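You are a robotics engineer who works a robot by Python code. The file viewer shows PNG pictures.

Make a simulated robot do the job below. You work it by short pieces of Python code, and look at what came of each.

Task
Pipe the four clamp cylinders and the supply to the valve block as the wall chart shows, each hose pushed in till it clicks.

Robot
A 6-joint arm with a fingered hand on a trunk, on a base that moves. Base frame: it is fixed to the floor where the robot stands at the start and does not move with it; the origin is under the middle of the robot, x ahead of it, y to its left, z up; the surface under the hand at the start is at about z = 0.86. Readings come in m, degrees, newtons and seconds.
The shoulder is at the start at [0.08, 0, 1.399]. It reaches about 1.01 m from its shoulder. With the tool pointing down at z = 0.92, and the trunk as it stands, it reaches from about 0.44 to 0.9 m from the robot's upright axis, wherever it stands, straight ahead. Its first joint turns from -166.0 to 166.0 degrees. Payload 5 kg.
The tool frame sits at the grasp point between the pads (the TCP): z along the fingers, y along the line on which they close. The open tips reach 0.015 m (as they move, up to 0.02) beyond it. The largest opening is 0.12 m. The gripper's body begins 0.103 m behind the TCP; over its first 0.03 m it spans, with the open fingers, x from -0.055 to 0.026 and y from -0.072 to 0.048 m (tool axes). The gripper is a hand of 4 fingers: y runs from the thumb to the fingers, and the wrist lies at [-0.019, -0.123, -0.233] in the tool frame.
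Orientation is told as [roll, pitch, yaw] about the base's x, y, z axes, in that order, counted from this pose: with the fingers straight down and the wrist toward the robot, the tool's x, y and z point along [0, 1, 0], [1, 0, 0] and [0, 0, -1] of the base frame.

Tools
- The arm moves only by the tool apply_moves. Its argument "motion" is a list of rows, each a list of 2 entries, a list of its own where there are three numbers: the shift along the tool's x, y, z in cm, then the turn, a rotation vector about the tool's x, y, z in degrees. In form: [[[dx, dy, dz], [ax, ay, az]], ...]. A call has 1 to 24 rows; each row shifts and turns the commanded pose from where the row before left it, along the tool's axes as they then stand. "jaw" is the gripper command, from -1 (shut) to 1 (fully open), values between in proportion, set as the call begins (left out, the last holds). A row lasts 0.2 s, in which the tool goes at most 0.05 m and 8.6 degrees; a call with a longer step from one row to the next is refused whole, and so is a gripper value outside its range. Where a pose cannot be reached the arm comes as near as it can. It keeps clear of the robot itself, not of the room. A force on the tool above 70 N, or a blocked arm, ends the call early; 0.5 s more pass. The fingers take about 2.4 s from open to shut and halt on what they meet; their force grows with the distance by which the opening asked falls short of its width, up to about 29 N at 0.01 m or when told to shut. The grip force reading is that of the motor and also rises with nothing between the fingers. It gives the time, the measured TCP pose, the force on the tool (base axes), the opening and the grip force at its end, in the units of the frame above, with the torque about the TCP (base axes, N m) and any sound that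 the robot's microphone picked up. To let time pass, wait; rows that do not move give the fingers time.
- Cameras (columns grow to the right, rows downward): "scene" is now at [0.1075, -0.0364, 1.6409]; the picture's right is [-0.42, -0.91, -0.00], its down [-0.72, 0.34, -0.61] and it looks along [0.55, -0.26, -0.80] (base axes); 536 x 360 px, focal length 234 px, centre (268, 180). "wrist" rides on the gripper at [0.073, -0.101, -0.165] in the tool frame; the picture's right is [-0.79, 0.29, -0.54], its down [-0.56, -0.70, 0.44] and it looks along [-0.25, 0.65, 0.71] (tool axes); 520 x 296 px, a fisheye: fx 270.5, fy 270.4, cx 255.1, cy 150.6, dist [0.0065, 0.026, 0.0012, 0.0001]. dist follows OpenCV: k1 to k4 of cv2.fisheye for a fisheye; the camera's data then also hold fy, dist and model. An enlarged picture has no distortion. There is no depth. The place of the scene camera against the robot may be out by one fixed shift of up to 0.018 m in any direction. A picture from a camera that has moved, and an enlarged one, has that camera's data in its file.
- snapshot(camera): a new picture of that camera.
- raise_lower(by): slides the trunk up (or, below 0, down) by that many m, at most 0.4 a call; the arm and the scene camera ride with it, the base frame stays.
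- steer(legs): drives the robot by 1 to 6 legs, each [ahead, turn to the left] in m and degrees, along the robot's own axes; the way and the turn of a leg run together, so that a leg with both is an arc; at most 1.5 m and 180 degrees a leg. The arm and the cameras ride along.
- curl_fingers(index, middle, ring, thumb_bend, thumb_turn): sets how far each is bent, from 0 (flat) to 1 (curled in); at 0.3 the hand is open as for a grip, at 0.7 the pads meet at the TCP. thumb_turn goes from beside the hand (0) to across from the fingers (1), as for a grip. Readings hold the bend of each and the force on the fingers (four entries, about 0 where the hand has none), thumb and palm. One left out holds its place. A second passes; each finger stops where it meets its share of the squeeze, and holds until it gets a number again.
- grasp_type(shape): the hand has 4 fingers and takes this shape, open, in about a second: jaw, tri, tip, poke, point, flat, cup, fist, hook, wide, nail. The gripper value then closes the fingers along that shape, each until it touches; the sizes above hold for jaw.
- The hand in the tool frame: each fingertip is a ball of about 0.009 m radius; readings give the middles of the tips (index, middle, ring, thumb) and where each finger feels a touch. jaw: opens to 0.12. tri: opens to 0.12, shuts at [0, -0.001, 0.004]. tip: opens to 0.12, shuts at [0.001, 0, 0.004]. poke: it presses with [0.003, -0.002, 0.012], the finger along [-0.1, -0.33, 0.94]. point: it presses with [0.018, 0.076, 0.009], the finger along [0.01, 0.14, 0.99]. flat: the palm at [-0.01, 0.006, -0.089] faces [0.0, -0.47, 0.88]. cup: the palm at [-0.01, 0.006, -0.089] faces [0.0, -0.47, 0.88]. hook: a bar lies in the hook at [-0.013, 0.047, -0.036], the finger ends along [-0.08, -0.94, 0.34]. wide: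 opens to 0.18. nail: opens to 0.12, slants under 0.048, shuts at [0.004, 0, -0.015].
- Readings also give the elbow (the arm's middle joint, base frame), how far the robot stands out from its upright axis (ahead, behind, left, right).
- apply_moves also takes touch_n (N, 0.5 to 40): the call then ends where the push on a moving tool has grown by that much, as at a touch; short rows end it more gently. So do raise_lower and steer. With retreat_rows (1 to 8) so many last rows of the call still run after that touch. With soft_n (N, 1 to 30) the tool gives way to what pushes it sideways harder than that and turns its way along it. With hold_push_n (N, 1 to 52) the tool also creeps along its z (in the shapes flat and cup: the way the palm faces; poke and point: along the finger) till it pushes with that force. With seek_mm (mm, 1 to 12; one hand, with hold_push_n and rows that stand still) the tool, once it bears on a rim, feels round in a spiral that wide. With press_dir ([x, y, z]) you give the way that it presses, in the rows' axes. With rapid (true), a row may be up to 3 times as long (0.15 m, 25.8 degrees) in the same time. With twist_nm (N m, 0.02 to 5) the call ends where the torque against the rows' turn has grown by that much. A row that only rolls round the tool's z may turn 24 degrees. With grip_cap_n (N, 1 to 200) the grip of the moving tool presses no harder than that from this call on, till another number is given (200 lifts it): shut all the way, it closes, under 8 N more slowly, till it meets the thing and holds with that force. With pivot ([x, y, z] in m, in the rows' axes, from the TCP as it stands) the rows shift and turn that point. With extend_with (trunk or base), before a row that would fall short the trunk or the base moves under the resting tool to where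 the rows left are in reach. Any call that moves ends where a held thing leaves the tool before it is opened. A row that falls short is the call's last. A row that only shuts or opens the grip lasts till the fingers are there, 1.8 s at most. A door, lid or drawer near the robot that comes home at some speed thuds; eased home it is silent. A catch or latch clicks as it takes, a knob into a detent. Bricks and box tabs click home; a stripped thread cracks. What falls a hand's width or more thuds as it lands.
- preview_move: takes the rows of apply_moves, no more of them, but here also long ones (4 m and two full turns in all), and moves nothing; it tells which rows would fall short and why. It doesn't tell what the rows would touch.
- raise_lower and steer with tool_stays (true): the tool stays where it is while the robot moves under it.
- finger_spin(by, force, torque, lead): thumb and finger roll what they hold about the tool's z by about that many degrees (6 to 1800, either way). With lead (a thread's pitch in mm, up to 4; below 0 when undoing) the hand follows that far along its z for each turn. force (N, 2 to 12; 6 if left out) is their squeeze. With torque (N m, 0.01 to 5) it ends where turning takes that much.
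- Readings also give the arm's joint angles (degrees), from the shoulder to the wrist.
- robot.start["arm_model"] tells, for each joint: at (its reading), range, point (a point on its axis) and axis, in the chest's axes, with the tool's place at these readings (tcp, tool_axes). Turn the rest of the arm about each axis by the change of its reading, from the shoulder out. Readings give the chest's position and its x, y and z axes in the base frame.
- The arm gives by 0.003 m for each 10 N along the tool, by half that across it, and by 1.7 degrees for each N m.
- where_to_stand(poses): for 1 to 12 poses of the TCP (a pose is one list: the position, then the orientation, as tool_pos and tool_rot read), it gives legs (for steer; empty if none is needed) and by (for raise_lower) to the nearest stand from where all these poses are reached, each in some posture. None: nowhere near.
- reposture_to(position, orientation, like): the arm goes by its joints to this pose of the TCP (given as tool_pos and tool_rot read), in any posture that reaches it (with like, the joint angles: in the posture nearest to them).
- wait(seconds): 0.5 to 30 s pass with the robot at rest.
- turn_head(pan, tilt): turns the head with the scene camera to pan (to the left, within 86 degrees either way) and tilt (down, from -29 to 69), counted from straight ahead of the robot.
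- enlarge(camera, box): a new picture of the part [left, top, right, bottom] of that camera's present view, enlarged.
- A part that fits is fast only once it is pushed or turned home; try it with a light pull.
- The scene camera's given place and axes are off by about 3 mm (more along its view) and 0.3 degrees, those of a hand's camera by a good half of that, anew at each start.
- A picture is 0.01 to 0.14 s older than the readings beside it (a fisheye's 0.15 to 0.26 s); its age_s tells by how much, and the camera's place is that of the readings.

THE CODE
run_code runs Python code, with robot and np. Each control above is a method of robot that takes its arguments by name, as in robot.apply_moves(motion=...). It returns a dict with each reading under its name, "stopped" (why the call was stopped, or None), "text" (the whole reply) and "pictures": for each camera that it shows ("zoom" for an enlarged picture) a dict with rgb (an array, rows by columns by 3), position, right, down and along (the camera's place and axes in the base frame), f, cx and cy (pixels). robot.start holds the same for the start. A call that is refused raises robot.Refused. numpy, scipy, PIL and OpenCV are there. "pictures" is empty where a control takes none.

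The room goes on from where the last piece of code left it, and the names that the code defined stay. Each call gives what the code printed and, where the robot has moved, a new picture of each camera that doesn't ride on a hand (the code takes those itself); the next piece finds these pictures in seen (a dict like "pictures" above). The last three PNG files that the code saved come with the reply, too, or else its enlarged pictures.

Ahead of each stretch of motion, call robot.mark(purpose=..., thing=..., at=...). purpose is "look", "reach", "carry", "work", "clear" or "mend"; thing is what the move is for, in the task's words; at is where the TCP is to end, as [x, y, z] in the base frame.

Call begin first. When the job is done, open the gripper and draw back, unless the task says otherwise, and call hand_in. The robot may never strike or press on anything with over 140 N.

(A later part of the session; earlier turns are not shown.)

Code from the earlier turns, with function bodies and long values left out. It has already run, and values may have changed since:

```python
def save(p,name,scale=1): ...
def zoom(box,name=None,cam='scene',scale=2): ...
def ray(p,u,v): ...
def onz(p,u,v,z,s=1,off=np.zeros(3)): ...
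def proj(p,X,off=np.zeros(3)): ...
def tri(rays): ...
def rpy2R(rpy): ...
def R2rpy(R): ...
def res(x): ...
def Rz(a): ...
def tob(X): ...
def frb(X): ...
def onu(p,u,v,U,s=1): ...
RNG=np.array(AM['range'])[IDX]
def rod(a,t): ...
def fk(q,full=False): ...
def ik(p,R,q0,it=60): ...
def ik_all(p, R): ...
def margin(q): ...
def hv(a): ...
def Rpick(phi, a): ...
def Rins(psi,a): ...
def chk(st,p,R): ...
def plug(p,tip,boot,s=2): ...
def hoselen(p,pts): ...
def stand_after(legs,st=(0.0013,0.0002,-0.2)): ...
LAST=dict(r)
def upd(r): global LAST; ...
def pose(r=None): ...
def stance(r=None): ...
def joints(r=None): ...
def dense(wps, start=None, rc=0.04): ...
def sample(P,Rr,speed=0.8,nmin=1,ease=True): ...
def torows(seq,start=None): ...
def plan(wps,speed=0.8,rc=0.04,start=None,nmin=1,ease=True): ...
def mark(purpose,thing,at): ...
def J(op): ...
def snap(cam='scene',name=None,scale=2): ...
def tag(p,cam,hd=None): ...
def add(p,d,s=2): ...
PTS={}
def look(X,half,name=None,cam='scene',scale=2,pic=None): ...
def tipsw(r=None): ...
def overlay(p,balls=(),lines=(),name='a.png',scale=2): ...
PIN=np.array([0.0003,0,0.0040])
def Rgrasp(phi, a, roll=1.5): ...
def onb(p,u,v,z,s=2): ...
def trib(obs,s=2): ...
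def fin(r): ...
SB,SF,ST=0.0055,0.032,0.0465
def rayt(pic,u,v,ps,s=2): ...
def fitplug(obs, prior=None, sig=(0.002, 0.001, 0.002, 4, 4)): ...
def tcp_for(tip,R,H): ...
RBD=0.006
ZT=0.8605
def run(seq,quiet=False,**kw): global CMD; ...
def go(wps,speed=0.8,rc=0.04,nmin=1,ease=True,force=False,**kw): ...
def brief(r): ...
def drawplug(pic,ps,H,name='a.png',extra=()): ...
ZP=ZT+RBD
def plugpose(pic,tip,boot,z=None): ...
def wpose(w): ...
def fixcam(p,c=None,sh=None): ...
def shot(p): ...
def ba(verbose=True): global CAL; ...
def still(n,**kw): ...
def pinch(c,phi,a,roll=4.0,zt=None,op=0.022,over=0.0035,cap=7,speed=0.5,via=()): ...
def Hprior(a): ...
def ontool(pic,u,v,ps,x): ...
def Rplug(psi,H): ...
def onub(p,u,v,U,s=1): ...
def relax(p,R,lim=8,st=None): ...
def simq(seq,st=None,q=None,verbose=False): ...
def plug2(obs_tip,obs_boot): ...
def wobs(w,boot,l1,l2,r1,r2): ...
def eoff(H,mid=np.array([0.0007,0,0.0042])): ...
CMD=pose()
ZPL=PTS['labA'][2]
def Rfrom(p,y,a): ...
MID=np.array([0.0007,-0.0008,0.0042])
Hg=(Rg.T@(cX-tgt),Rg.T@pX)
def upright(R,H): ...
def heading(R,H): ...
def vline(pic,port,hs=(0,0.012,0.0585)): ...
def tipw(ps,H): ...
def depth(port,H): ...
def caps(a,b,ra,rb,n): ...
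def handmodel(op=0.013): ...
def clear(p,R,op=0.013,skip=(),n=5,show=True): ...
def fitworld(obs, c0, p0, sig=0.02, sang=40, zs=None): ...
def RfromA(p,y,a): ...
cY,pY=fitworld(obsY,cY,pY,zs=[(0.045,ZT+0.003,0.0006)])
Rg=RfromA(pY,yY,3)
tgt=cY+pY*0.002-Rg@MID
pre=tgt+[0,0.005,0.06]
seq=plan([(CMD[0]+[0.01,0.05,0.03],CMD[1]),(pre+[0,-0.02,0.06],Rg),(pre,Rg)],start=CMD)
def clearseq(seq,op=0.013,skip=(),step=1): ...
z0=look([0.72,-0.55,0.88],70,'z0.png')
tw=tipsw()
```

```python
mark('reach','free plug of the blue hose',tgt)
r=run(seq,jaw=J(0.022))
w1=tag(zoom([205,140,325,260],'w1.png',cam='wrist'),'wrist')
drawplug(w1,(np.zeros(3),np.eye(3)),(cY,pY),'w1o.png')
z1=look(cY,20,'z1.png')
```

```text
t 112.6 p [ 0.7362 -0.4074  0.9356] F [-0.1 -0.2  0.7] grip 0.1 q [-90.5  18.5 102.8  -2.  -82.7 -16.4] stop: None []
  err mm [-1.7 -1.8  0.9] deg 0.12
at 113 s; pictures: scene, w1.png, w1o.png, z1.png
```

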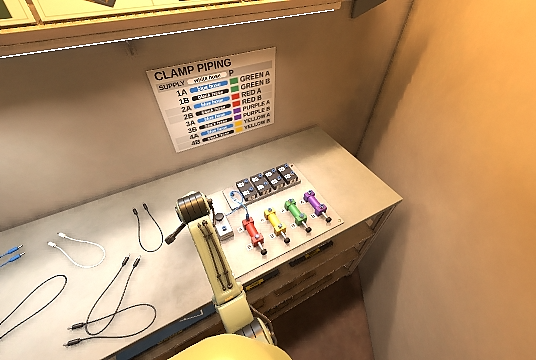

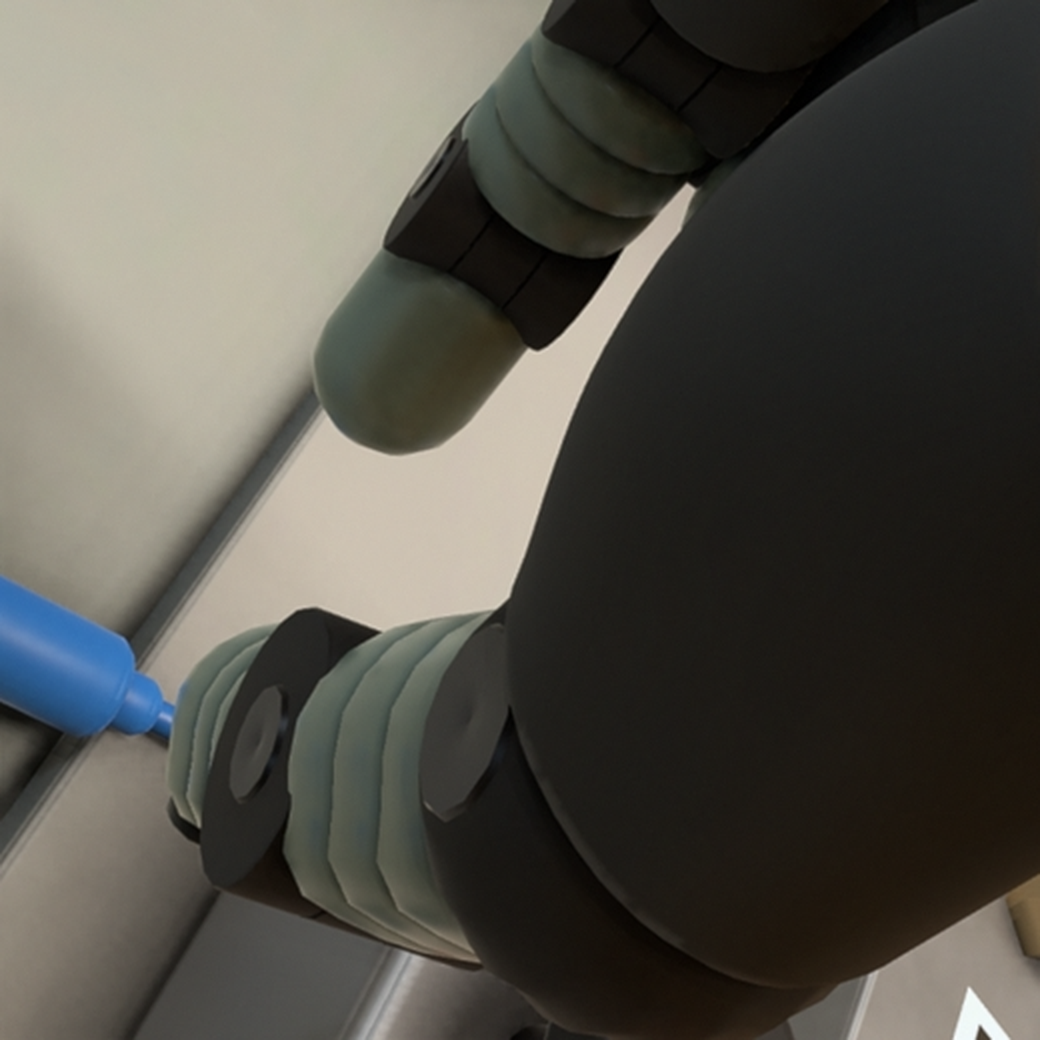

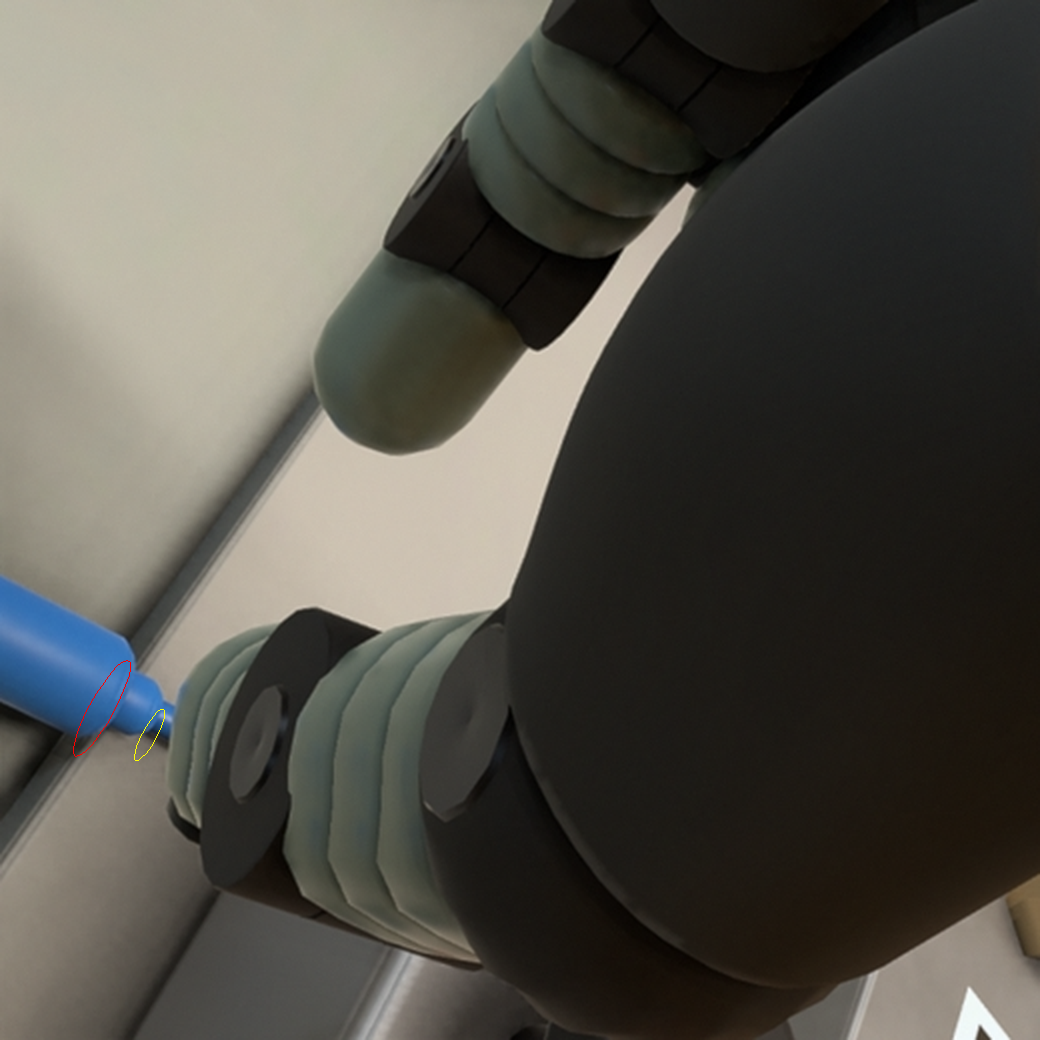

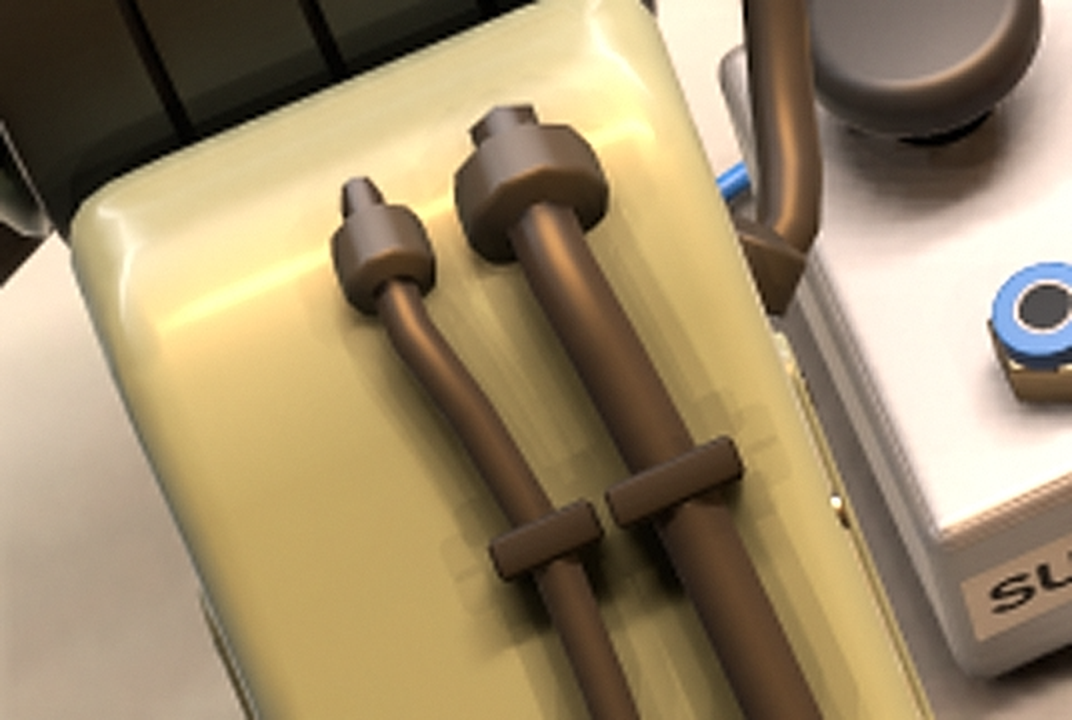

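```python
w2=look(cY,42,'w2.png',cam='wrist')
drawplug(w2,(np.zeros(3),np.eye(3)),(cY,pY),'w2o.png')
print(LAST['fingertips'])
```

```text
[[0.0011, 0.0202, 0.0047], [-0.0118, -0.0053, -0.0551], [-0.0333, -0.0087, -0.0649], [0.0004, -0.021, 0.0047]]
at 113 s; pictures: w2.png, w2o.png
```

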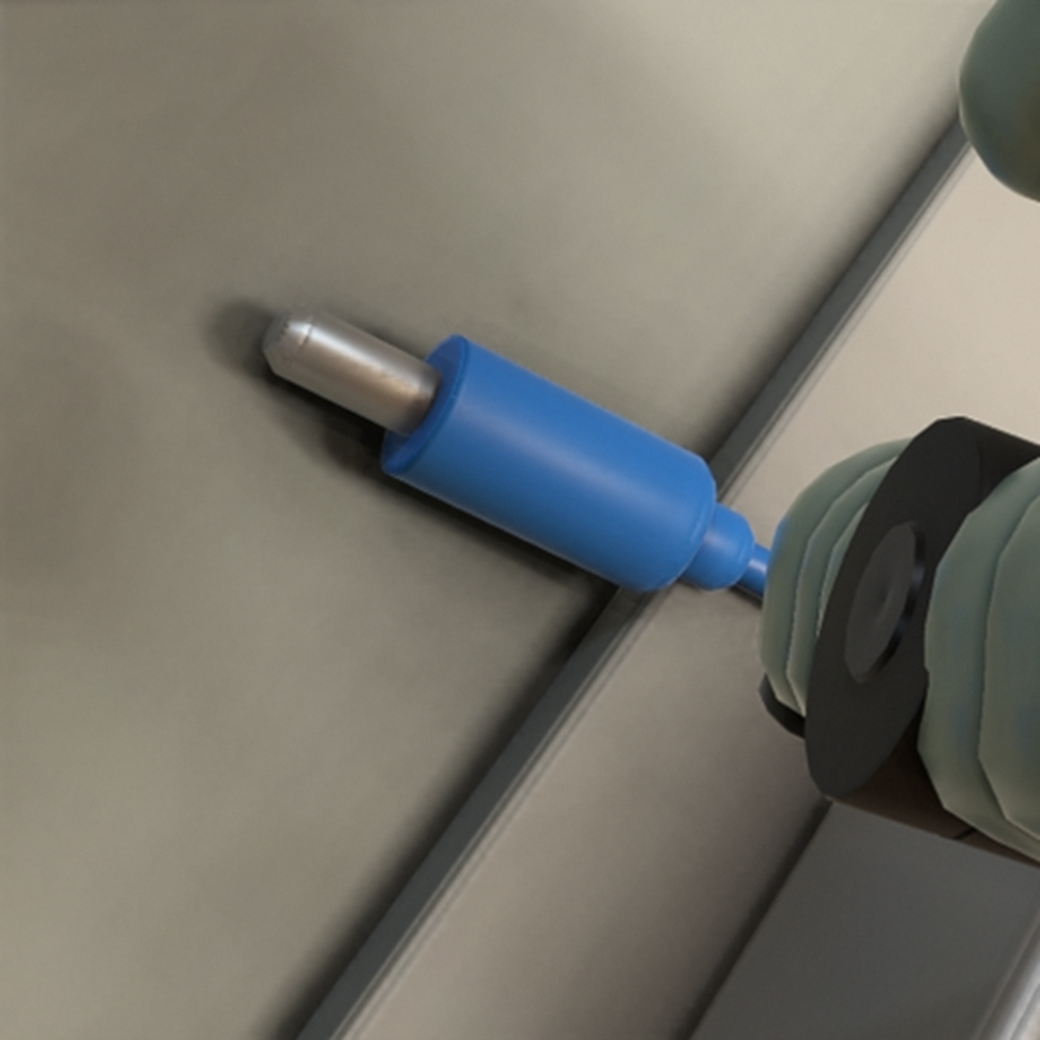

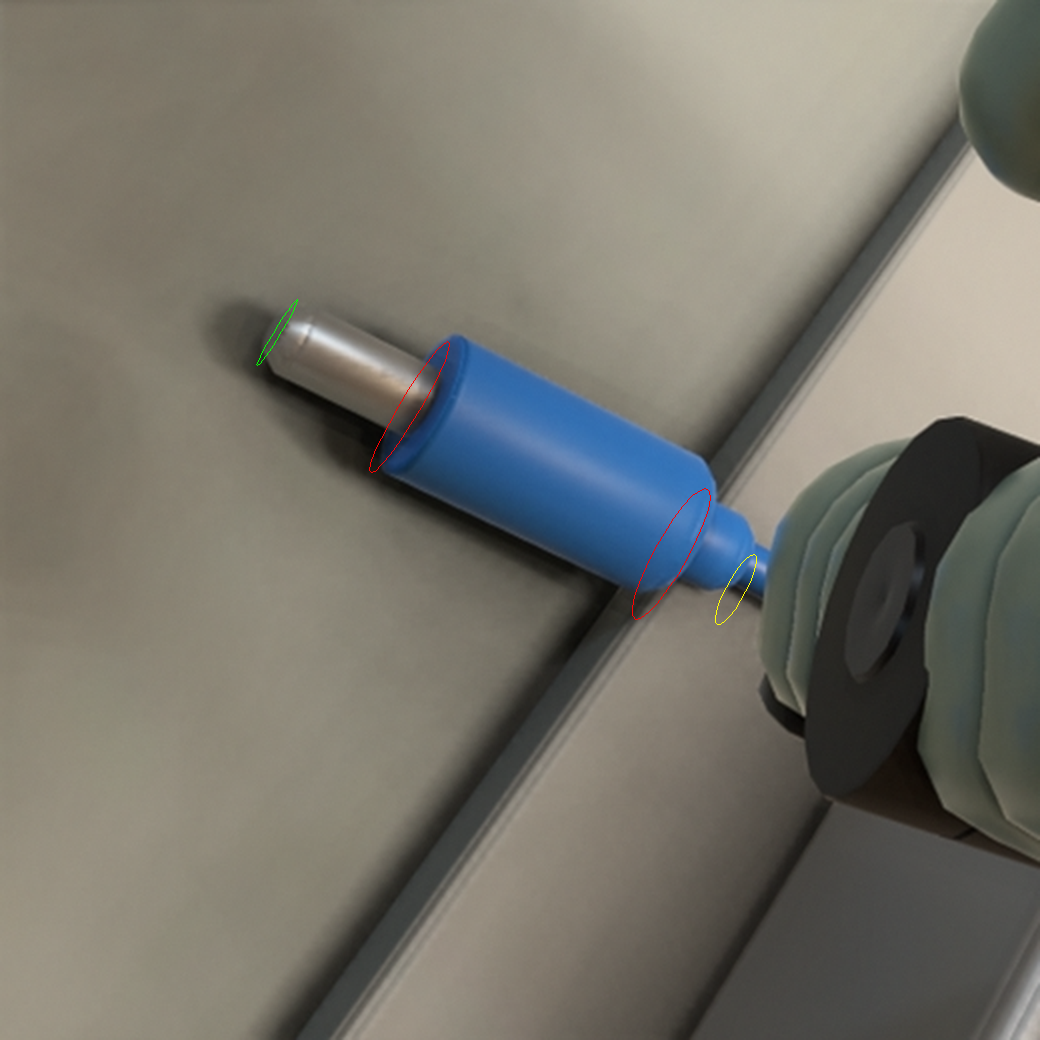

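```python
obs=[(w2,'pt',272,336,ST),(w2,'pt',421,403,SF),(w2,'pt',733,556,0.0),(w2,'sil',466,338,RBD),(w2,'sil',698,456,RBD),(w2,'sil',392,477,RBD),(w2,'sil',625,588,RBD),
 (z0,'pt',229,487,ST),(z0,'pt',300,426,0.0)]
cY2,pY2=fitworld(obs,cY,pY)
drawplug(w2,(np.zeros(3),np.eye(3)),(cY2,pY2),'w2o.png')
print('tip',cY2+pY2*(ST-0.018),'boot',cY2-pY2*0.018)
```

```text
C [ 0.7377 -0.4126  0.8724] p [-0.3643  0.9308 -0.0297] az 111.4 el -1.7 sd mm [1.5 0.7 2.2] deg [1.1 1.1] maxres 1.9
tip [ 0.7273 -0.3861  0.8716] boot [ 0.7443 -0.4294  0.873 ]
at 113 s; pictures: w2o.png
```

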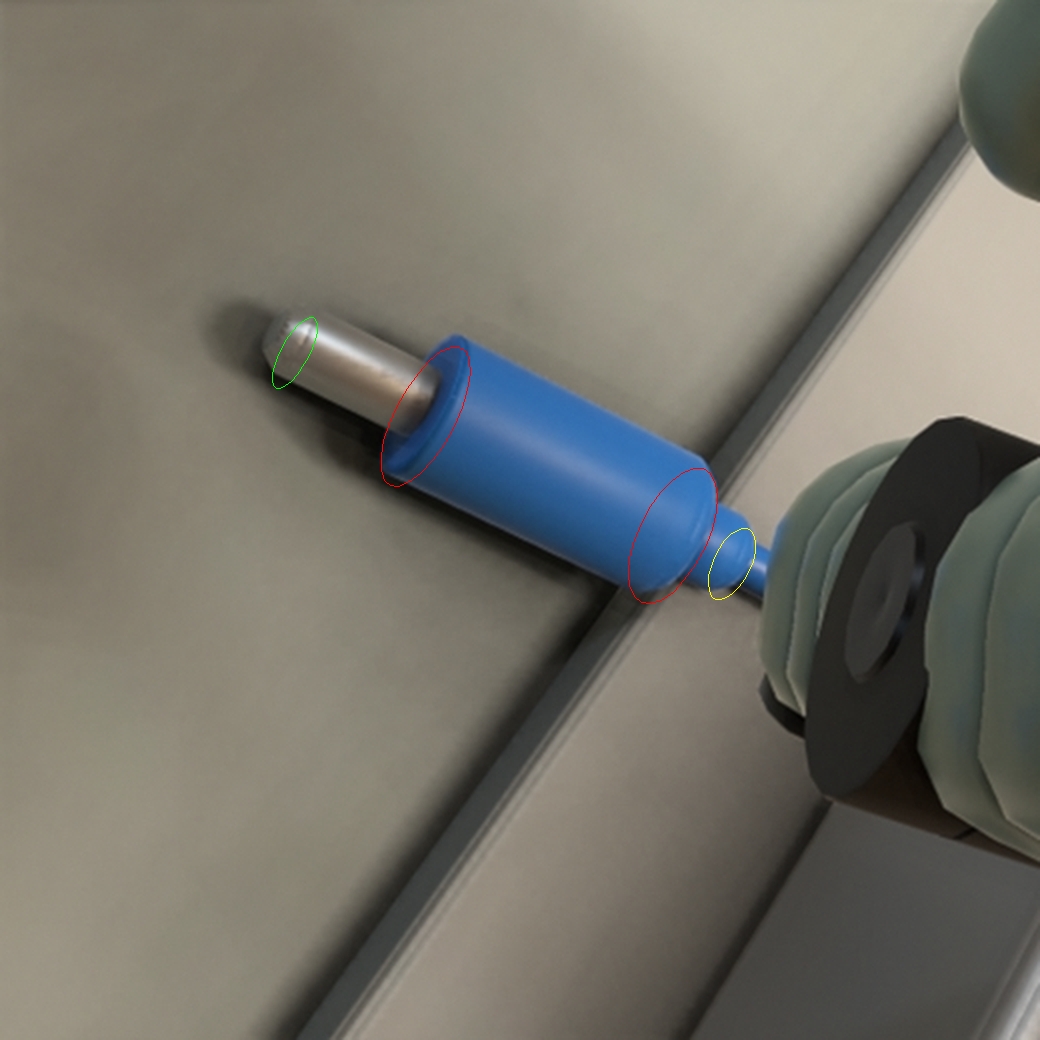

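```python
r=go([(tgt+[0,0,0.0005],Rg)],speed=0.5); fin(r)
w3=look(cY,42,'w3.png',cam='wrist')
drawplug(w3,(np.zeros(3),np.eye(3)),(cY2,pY2),'w3o.png',extra=[(wpose(w3)[0]+wpose(w3)[1]@MID,0.001,'cyan')])
print(wpose(w3)[0],pose()[0],wpose(w2)[0])
```

```text
t 113.8 p [ 0.7368 -0.4118  0.8773] F [0.3 0.1 0.9] grip 0.0 q [-89.8  15.4  96.7  -1.6 -73.5 -16.6] stop: None []
  err mm [-1.1 -1.2  2.1] deg 0.21
  tips [0.0011, 0.0202, 0.0047] [0.0004, -0.021, 0.0047] ff [0.8, 0.1, 0.0, 0.0, 0.1, 0.0] touch [[0.0045, 0.0222, 0.016], None, None, None] open 0.0209 grip 0.0 F [0.3 0.1 0.9] z 0.8725 0.8726 t 113.8 None []
[ 0.7367 -0.4122  0.8769] [ 0.7368 -0.4118  0.8773] [ 0.7368 -0.4084  0.936 ]
at 114 s; pictures: scene, w3.png, w3o.png
```

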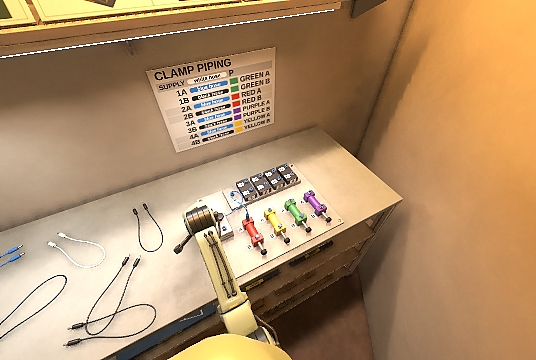

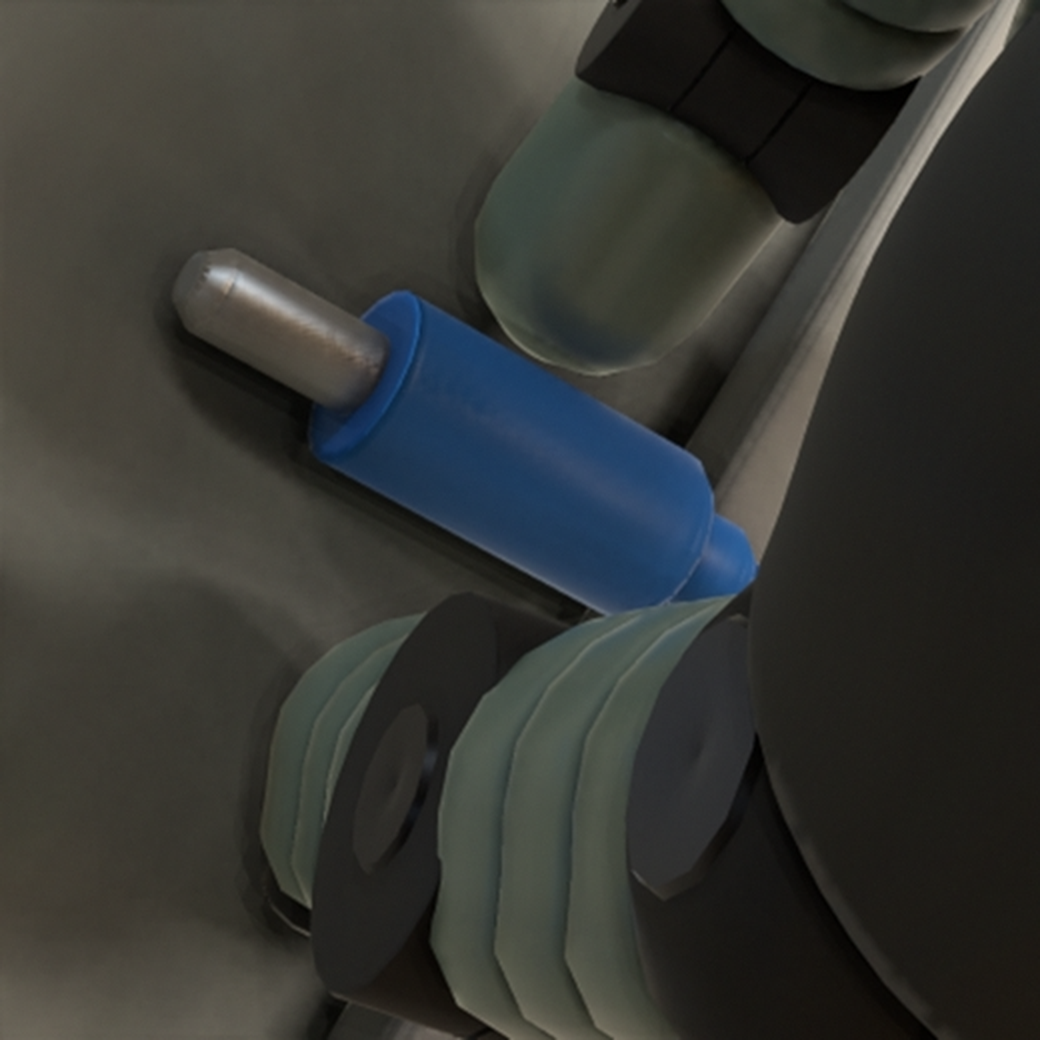

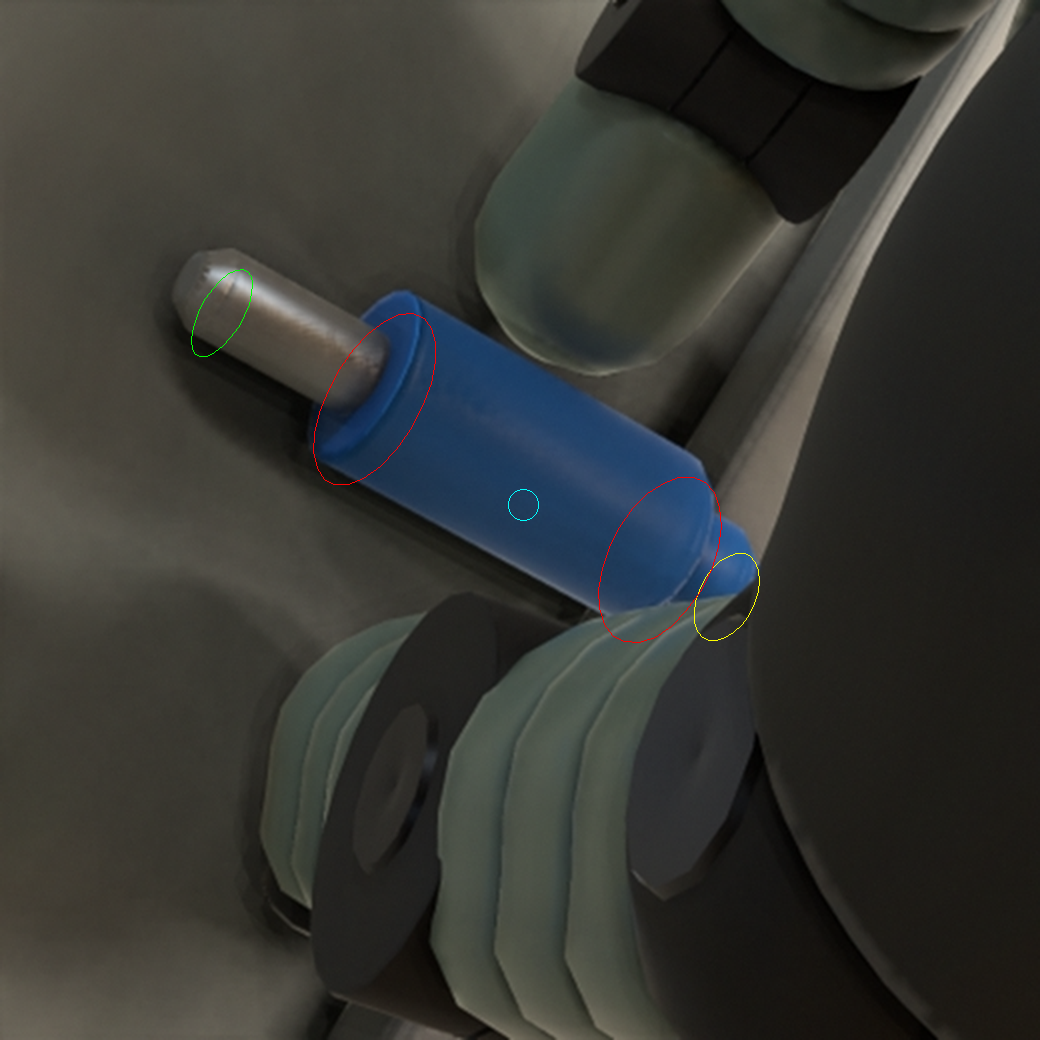

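```python
obs=[(w2,'pt',272,336,ST),(w2,'pt',421,403,SF),(w2,'pt',733,556,0.0),(w2,'sil',466,338,RBD),(w2,'sil',698,456,RBD),(w2,'sil',392,477,RBD),(w2,'sil',625,588,RBD),
 (z0,'pt',229,487,ST),(z0,'pt',300,426,0.0),
 (w3,'pt',190,282,ST),(w3,'pt',364,376,SF),(w3,'sil',418,297,RBD),(w3,'sil',690,452,RBD),(w3,'sil',328,466,RBD),(w3,'sil',600,611,RBD)]
cY3,pY3=fitworld(obs,cY,pY)
P_,R_=wpose(w3); print('in tool',R_.T@(cY3-P_),R_.T@pY3)
```

```text
C [ 0.7384 -0.4124  0.8717] p [-0.3648  0.9303 -0.038 ] az 111.4 el -2.2 sd mm [1.1 0.6 1.5] deg [0.9 0.8] maxres 1.9
in tool [0.0005 0.0016 0.0052] [ 0.9746 -0.1566 -0.1603]
at 114 s; pictures: none, as the robot has not moved
```

```python
r=run([(CMD[0]+[0.001,0,0.0008],CMD[1])]*4,jaw=-1,grip_cap_n=12); fin(r)
if r['gripper_force']<5: r=still(2); fin(r)
w4=zoom([205,160,305,260],'w4.png',cam='wrist'); tag(w4,'wrist')
drawplug(w4,wpose(w4),(MID,np.array([0.985,0,-0.17])),'w4o.png')
```

```text
t 115.0 p [ 0.7373 -0.4126  0.8775] F [-0.1  0.2  1.9] grip 12.0 q [-89.8  15.6  96.6  -1.6 -73.6 -16.7] stop: None []
  err mm [-1.6 -2.1  1.5] deg 0.21
  tips [0.0021, 0.0106, 0.0049] [-0.0001, -0.0135, 0.0036] ff [8.3, 0.0, 0.1, 0.1, 9.3, 0.0] touch [[0.0017, 0.0037, 0.0069], None, None, [0.002, -0.0072, 0.0071]] open 0.0062 grip 12.0 F [0.4 0.2 0.4] z 0.8723 0.874 t 115.0 None []
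at 115 s; pictures: scene, w4.png, w4o.png
```

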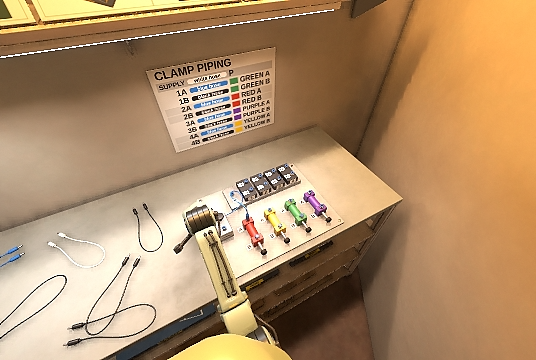

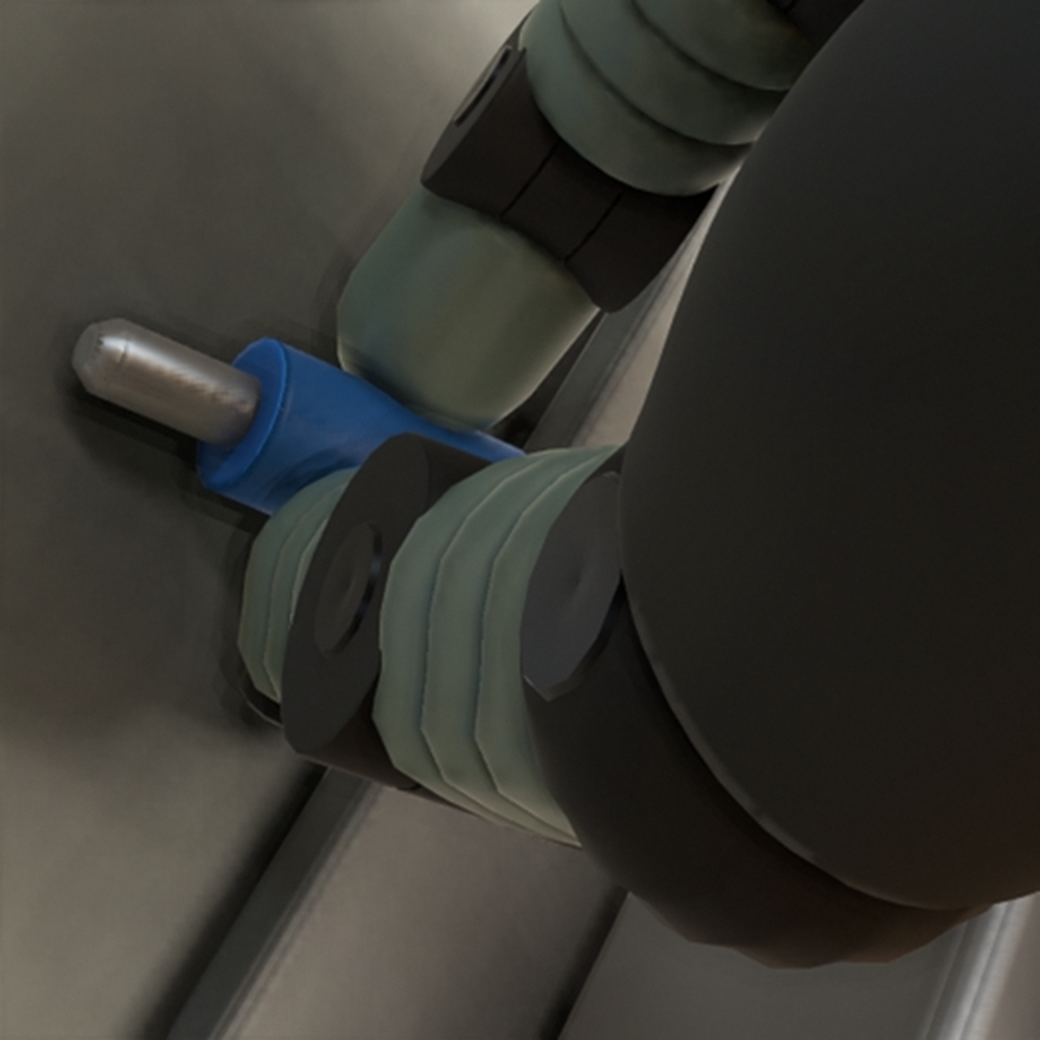

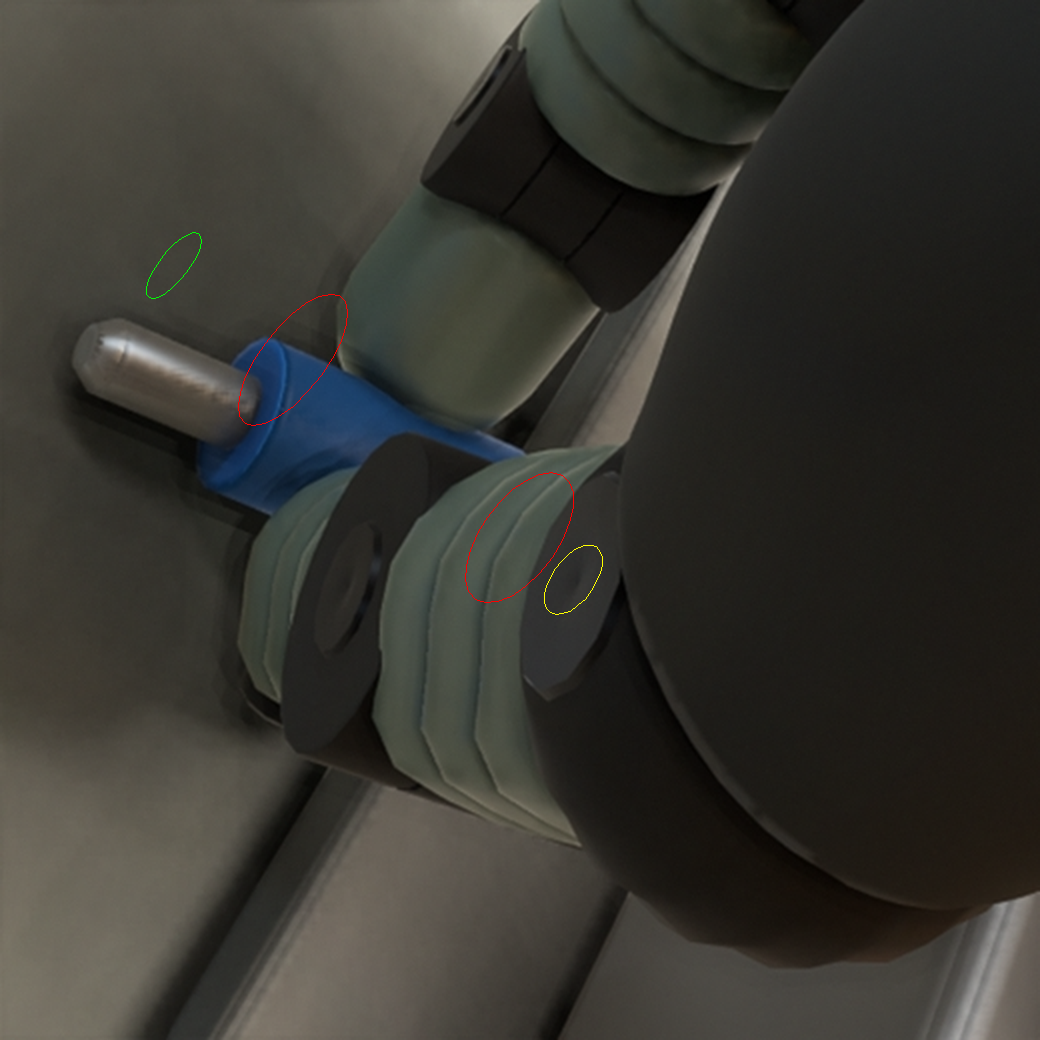

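```python
def grip(r=None):
    r=r or LAST; f=np.array(r['fingertips']); t=r.get('touch') or [None]*4
    s='open %.1f ff %.1f %.1f grip %.1f'%(r['opening']*1000,r['finger forces'][0],r['finger forces'][4],r['gripper_force'])
    for i in (0,3):
        s+=' | tip %s'%np.round(f[i]*1000,1)
        if t[i] is not None: s+=' d %s'%np.round((np.array(t[i])-f[i])*1000,1)
    print('  t %.1f'%r['time_s'],s,r['stopped'] or '',[ (k,r[k]) for k in r if 'sound' in k or 'heard' in k])
grip()
mark('carry','free plug of the blue hose',[0.44,-0.70,0.82])
p0,R0=CMD
r=go([(p0+[0,0.006,0.016],R0)],speed=0.15,grip_cap_n=4,quiet=True); grip(r)
r=go([(p0+[-0.003,0.03,0.025],R0)],speed=0.2,quiet=True); grip(r)
w4=zoom([205,160,305,260],'w4.png',cam='wrist'); tag(w4,'wrist')
drawplug(w4,wpose(w4),(MID,np.array([0.985,0,-0.17])),'w4o.png')
```

```text
t 115.0 open 6.2 ff 8.3 9.3 grip 12.0 | tip [ 2.1 10.6  4.9] d [-0.4 -6.9  2. ] | tip [ -0.1 -13.5   3.6] d [2.1 6.3 3.5]  []
  t 116.3 open 0.0 ff 0.1 0.0 grip 5.7 | tip [3.7 5.8 5.4] | tip [-0.4 -7.8  2.5] stopped in row 4: the held thing left the tool; the commanded pose is now the measured one []
  t 118.9 open 0.0 ff 0.0 0.0 grip 4.3 | tip [2.7 6.6 4.7] | tip [-0.4 -7.8  2.5]  []
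at 119 s; pictures: scene, w4.png, w4o.png
```

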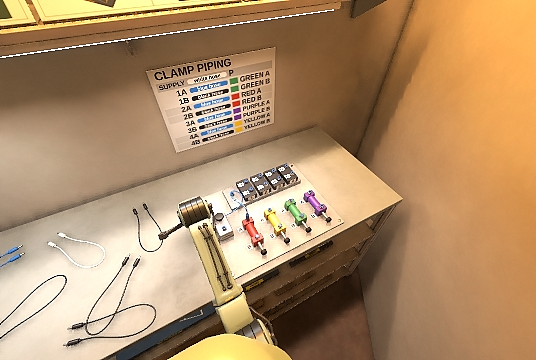

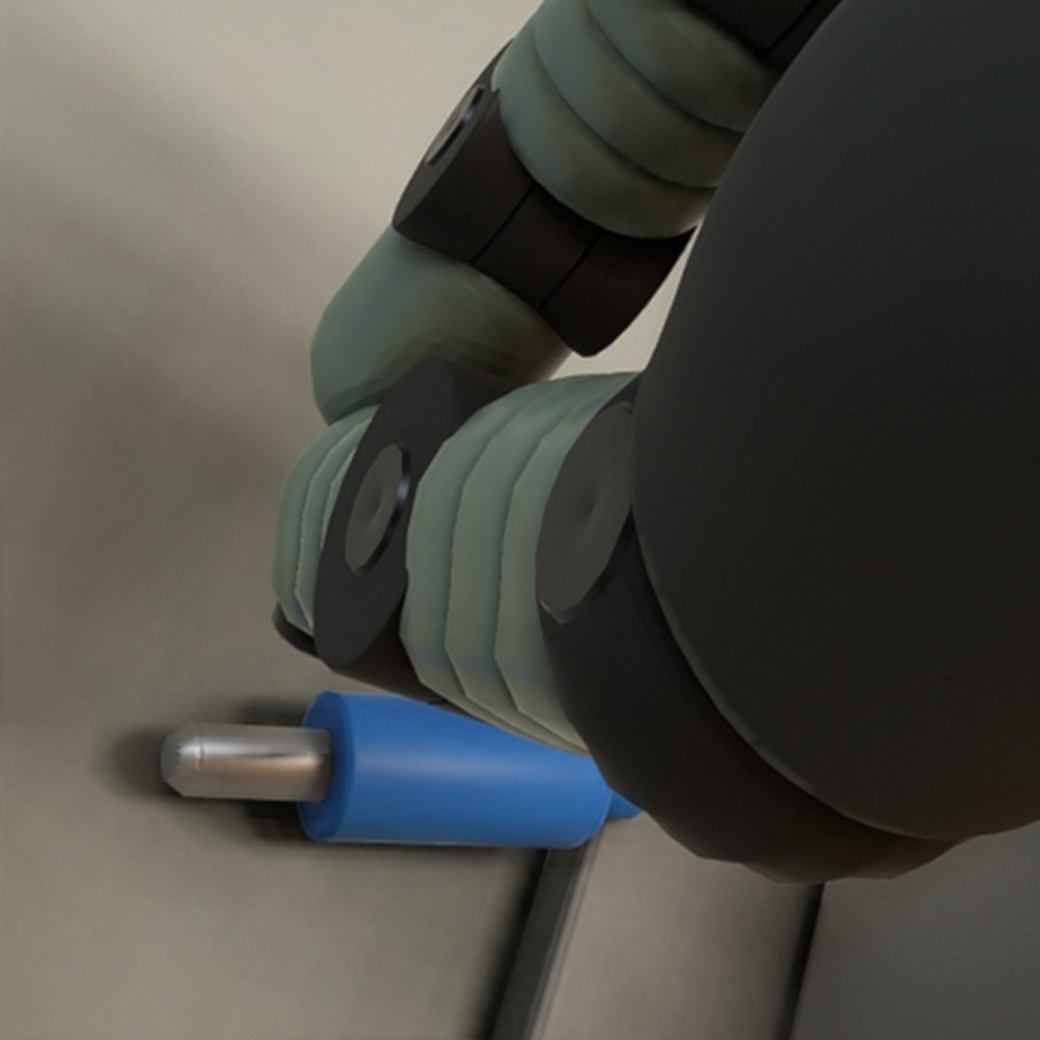

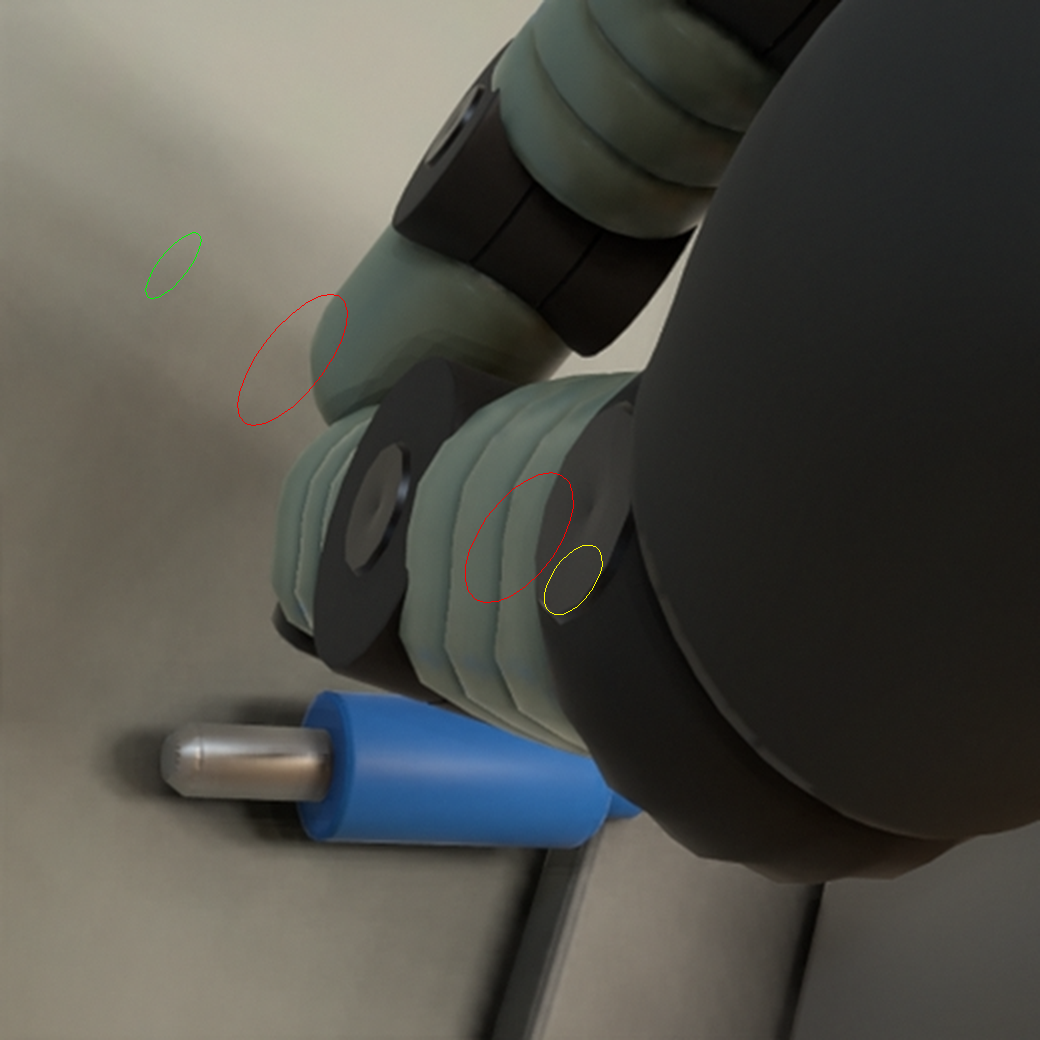

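```python
mark('mend','free plug of the blue hose',[0.73,-0.41,0.857])
r=upd(robot.grasp_type(shape='nail')); print(r['text'][:1500]); print(r['fingertips'],r['opening'])
w5=look([0.73,-0.41,0.87],42,'w5.png',cam='wrist')
```

```text
time_s: 119.8
tool_pos: [0.5357, -0.6416, 0.9067]
tool_rot: [-0.3, 0.0, -22.5]
ft_force: [0.1, -0.8, 0.2]
wrist_torque: [0.01, 0.01, 0.01]
opening: 0.1115
gripper_force: 0.1
shape: nail
bend: [0.32, 0.93, 0.95, 0.33, 0.97]
finger forces: [0.0, 0.0, 0.0, 0.0, 0.0, 0.0]
fingertips: [[-0.0001, 0.0626, 0.0051], [-0.0119, -0.0053, -0.0561], [-0.0337, -0.0082, -0.0654], [0.0013, -0.0653, 0.0039]]
joint angles: [-90.7, 18.1, 0.0, 98.2, -0.5, -79.3, 0.3]
elbow: [0.1157, -0.489, 1.0234]
trunk travel left (down, up): [-0.678, 0.162]
robot x, y, heading: [-0.0065, -0.3527, -112.9]
stands out: [0.296, 0.296, 0.683, 0.338]
chest position: [-0.0034, -0.3546, 1.3982]
chest axes: [[-0.3889, -0.9213, 0.0], [0.9213, -0.3889, -0.0002], [0.0002, -0.0001, 1.0]]
head pan, tilt: [62.0, 47.0]
[[-0.0001, 0.0626, 0.0051], [-0.0119, -0.0053, -0.0561], [-0.0337, -0.0082, -0.0654], [0.0013, -0.0653, 0.0039]] 0.1115
at 120 s; pictures: scene, w5.png
```

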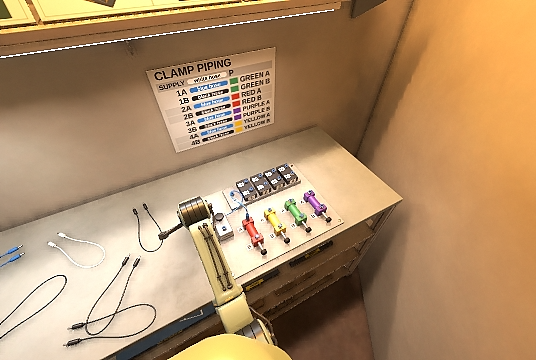

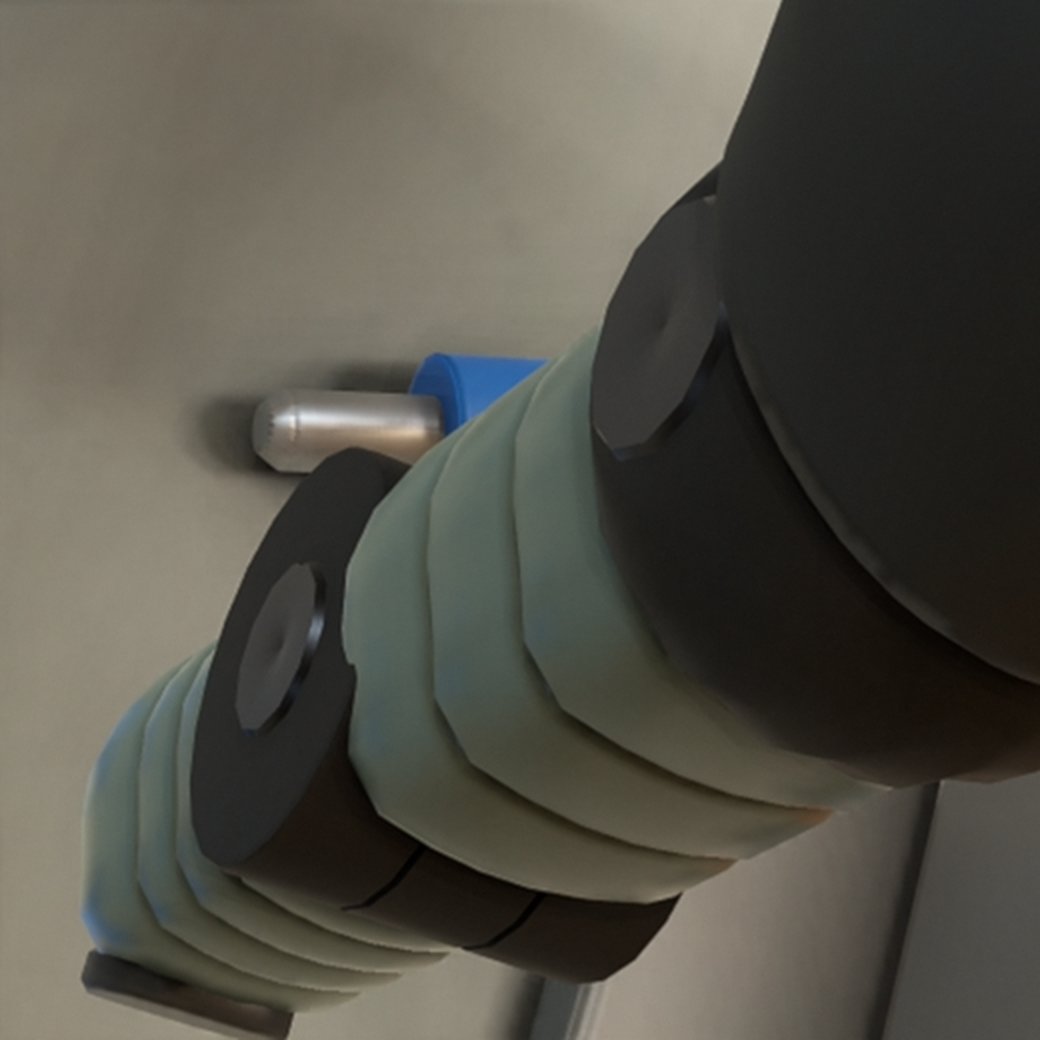

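```python
import types
used=set()
for k,f in list(globals().items()):
    if isinstance(f,types.FunctionType) and f.__globals__ is globals():
        def names(c):
            s=set(c.co_names)
            for x in c.co_consts:
                if isinstance(x,types.CodeType): s|=names(x)
            return s
        used|={n for n in names(f.__code__) if n in globals() and not callable(globals()[n]) and not isinstance(globals()[n],types.ModuleType)}
print(sorted(used))
R0=np.array([[0,1,0],[1,0,0],[0,0,-1.]])
print(pose()); print(wpose(w5))
```

```text
['A', 'AX', 'BOX', 'CAL', 'CMD', 'CW', 'D', 'DONE', 'IDX', 'KNOWN', 'LAST', 'MW', 'OBS', 'PIN', 'PORTS', 'PRI', 'PT', 'PTS', 'QAT', 'R0', 'R00', 'RB', 'RBD', 'RNG', 'SB', 'SF', 'SHOT', 'SS', 'ST', 'T', 'TA', 'TC', 'TH', 'WR', 'Z', 'ZP', 'ZT', 'off', 'pairs', 'robot', 'st', 'tips']
(array([ 0.7423, -0.3842,  0.9067]), array([[-0.0048,  1.    ,  0.    ],
       [ 1.    ,  0.0048, -0.0052],
       [-0.0052,  0.    , -1.    ]]))
(array([ 0.7425, -0.3862,  0.9066]), array([[-0.0017,  1.    , -0.001 ],
       [ 1.    ,  0.0017, -0.0012],
       [-0.0012, -0.001 , -1.    ]]))
at 120 s; pictures: none, as the robot has not moved
```

```python
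CMD=((pose()[0]+wpose(w5)[0])/2,wpose(w5)[1])
obs=[(w4,'pt',166,757,ST),(w4,'pt',325,765,SF),(w4,'sil',345,692,RBD),(w4,'sil',400,697,RBD),(w4,'sil',330,841,RBD),(w4,'sil',570,848,RBD)]
cY4,pY4=fitworld(obs,cY3,hv(135),zs=[(SF,0.8672,0.001),(0.004,0.8724,0.001)])
drawplug(w4,(np.zeros(3),np.eye(3)),(cY4,pY4),'w4o.png')
z2=look([0.73,-0.41,0.87],25,'z2.png')
```

```text
C [ 0.7367 -0.4143  0.87  ] p [-0.3845  0.9085 -0.1638] az 112.9 el -9.4 sd mm [0.9 1.  0.7] deg [1.7 2.4] maxres 1.2
at 122 s; pictures: w4o.png, z2.png
```

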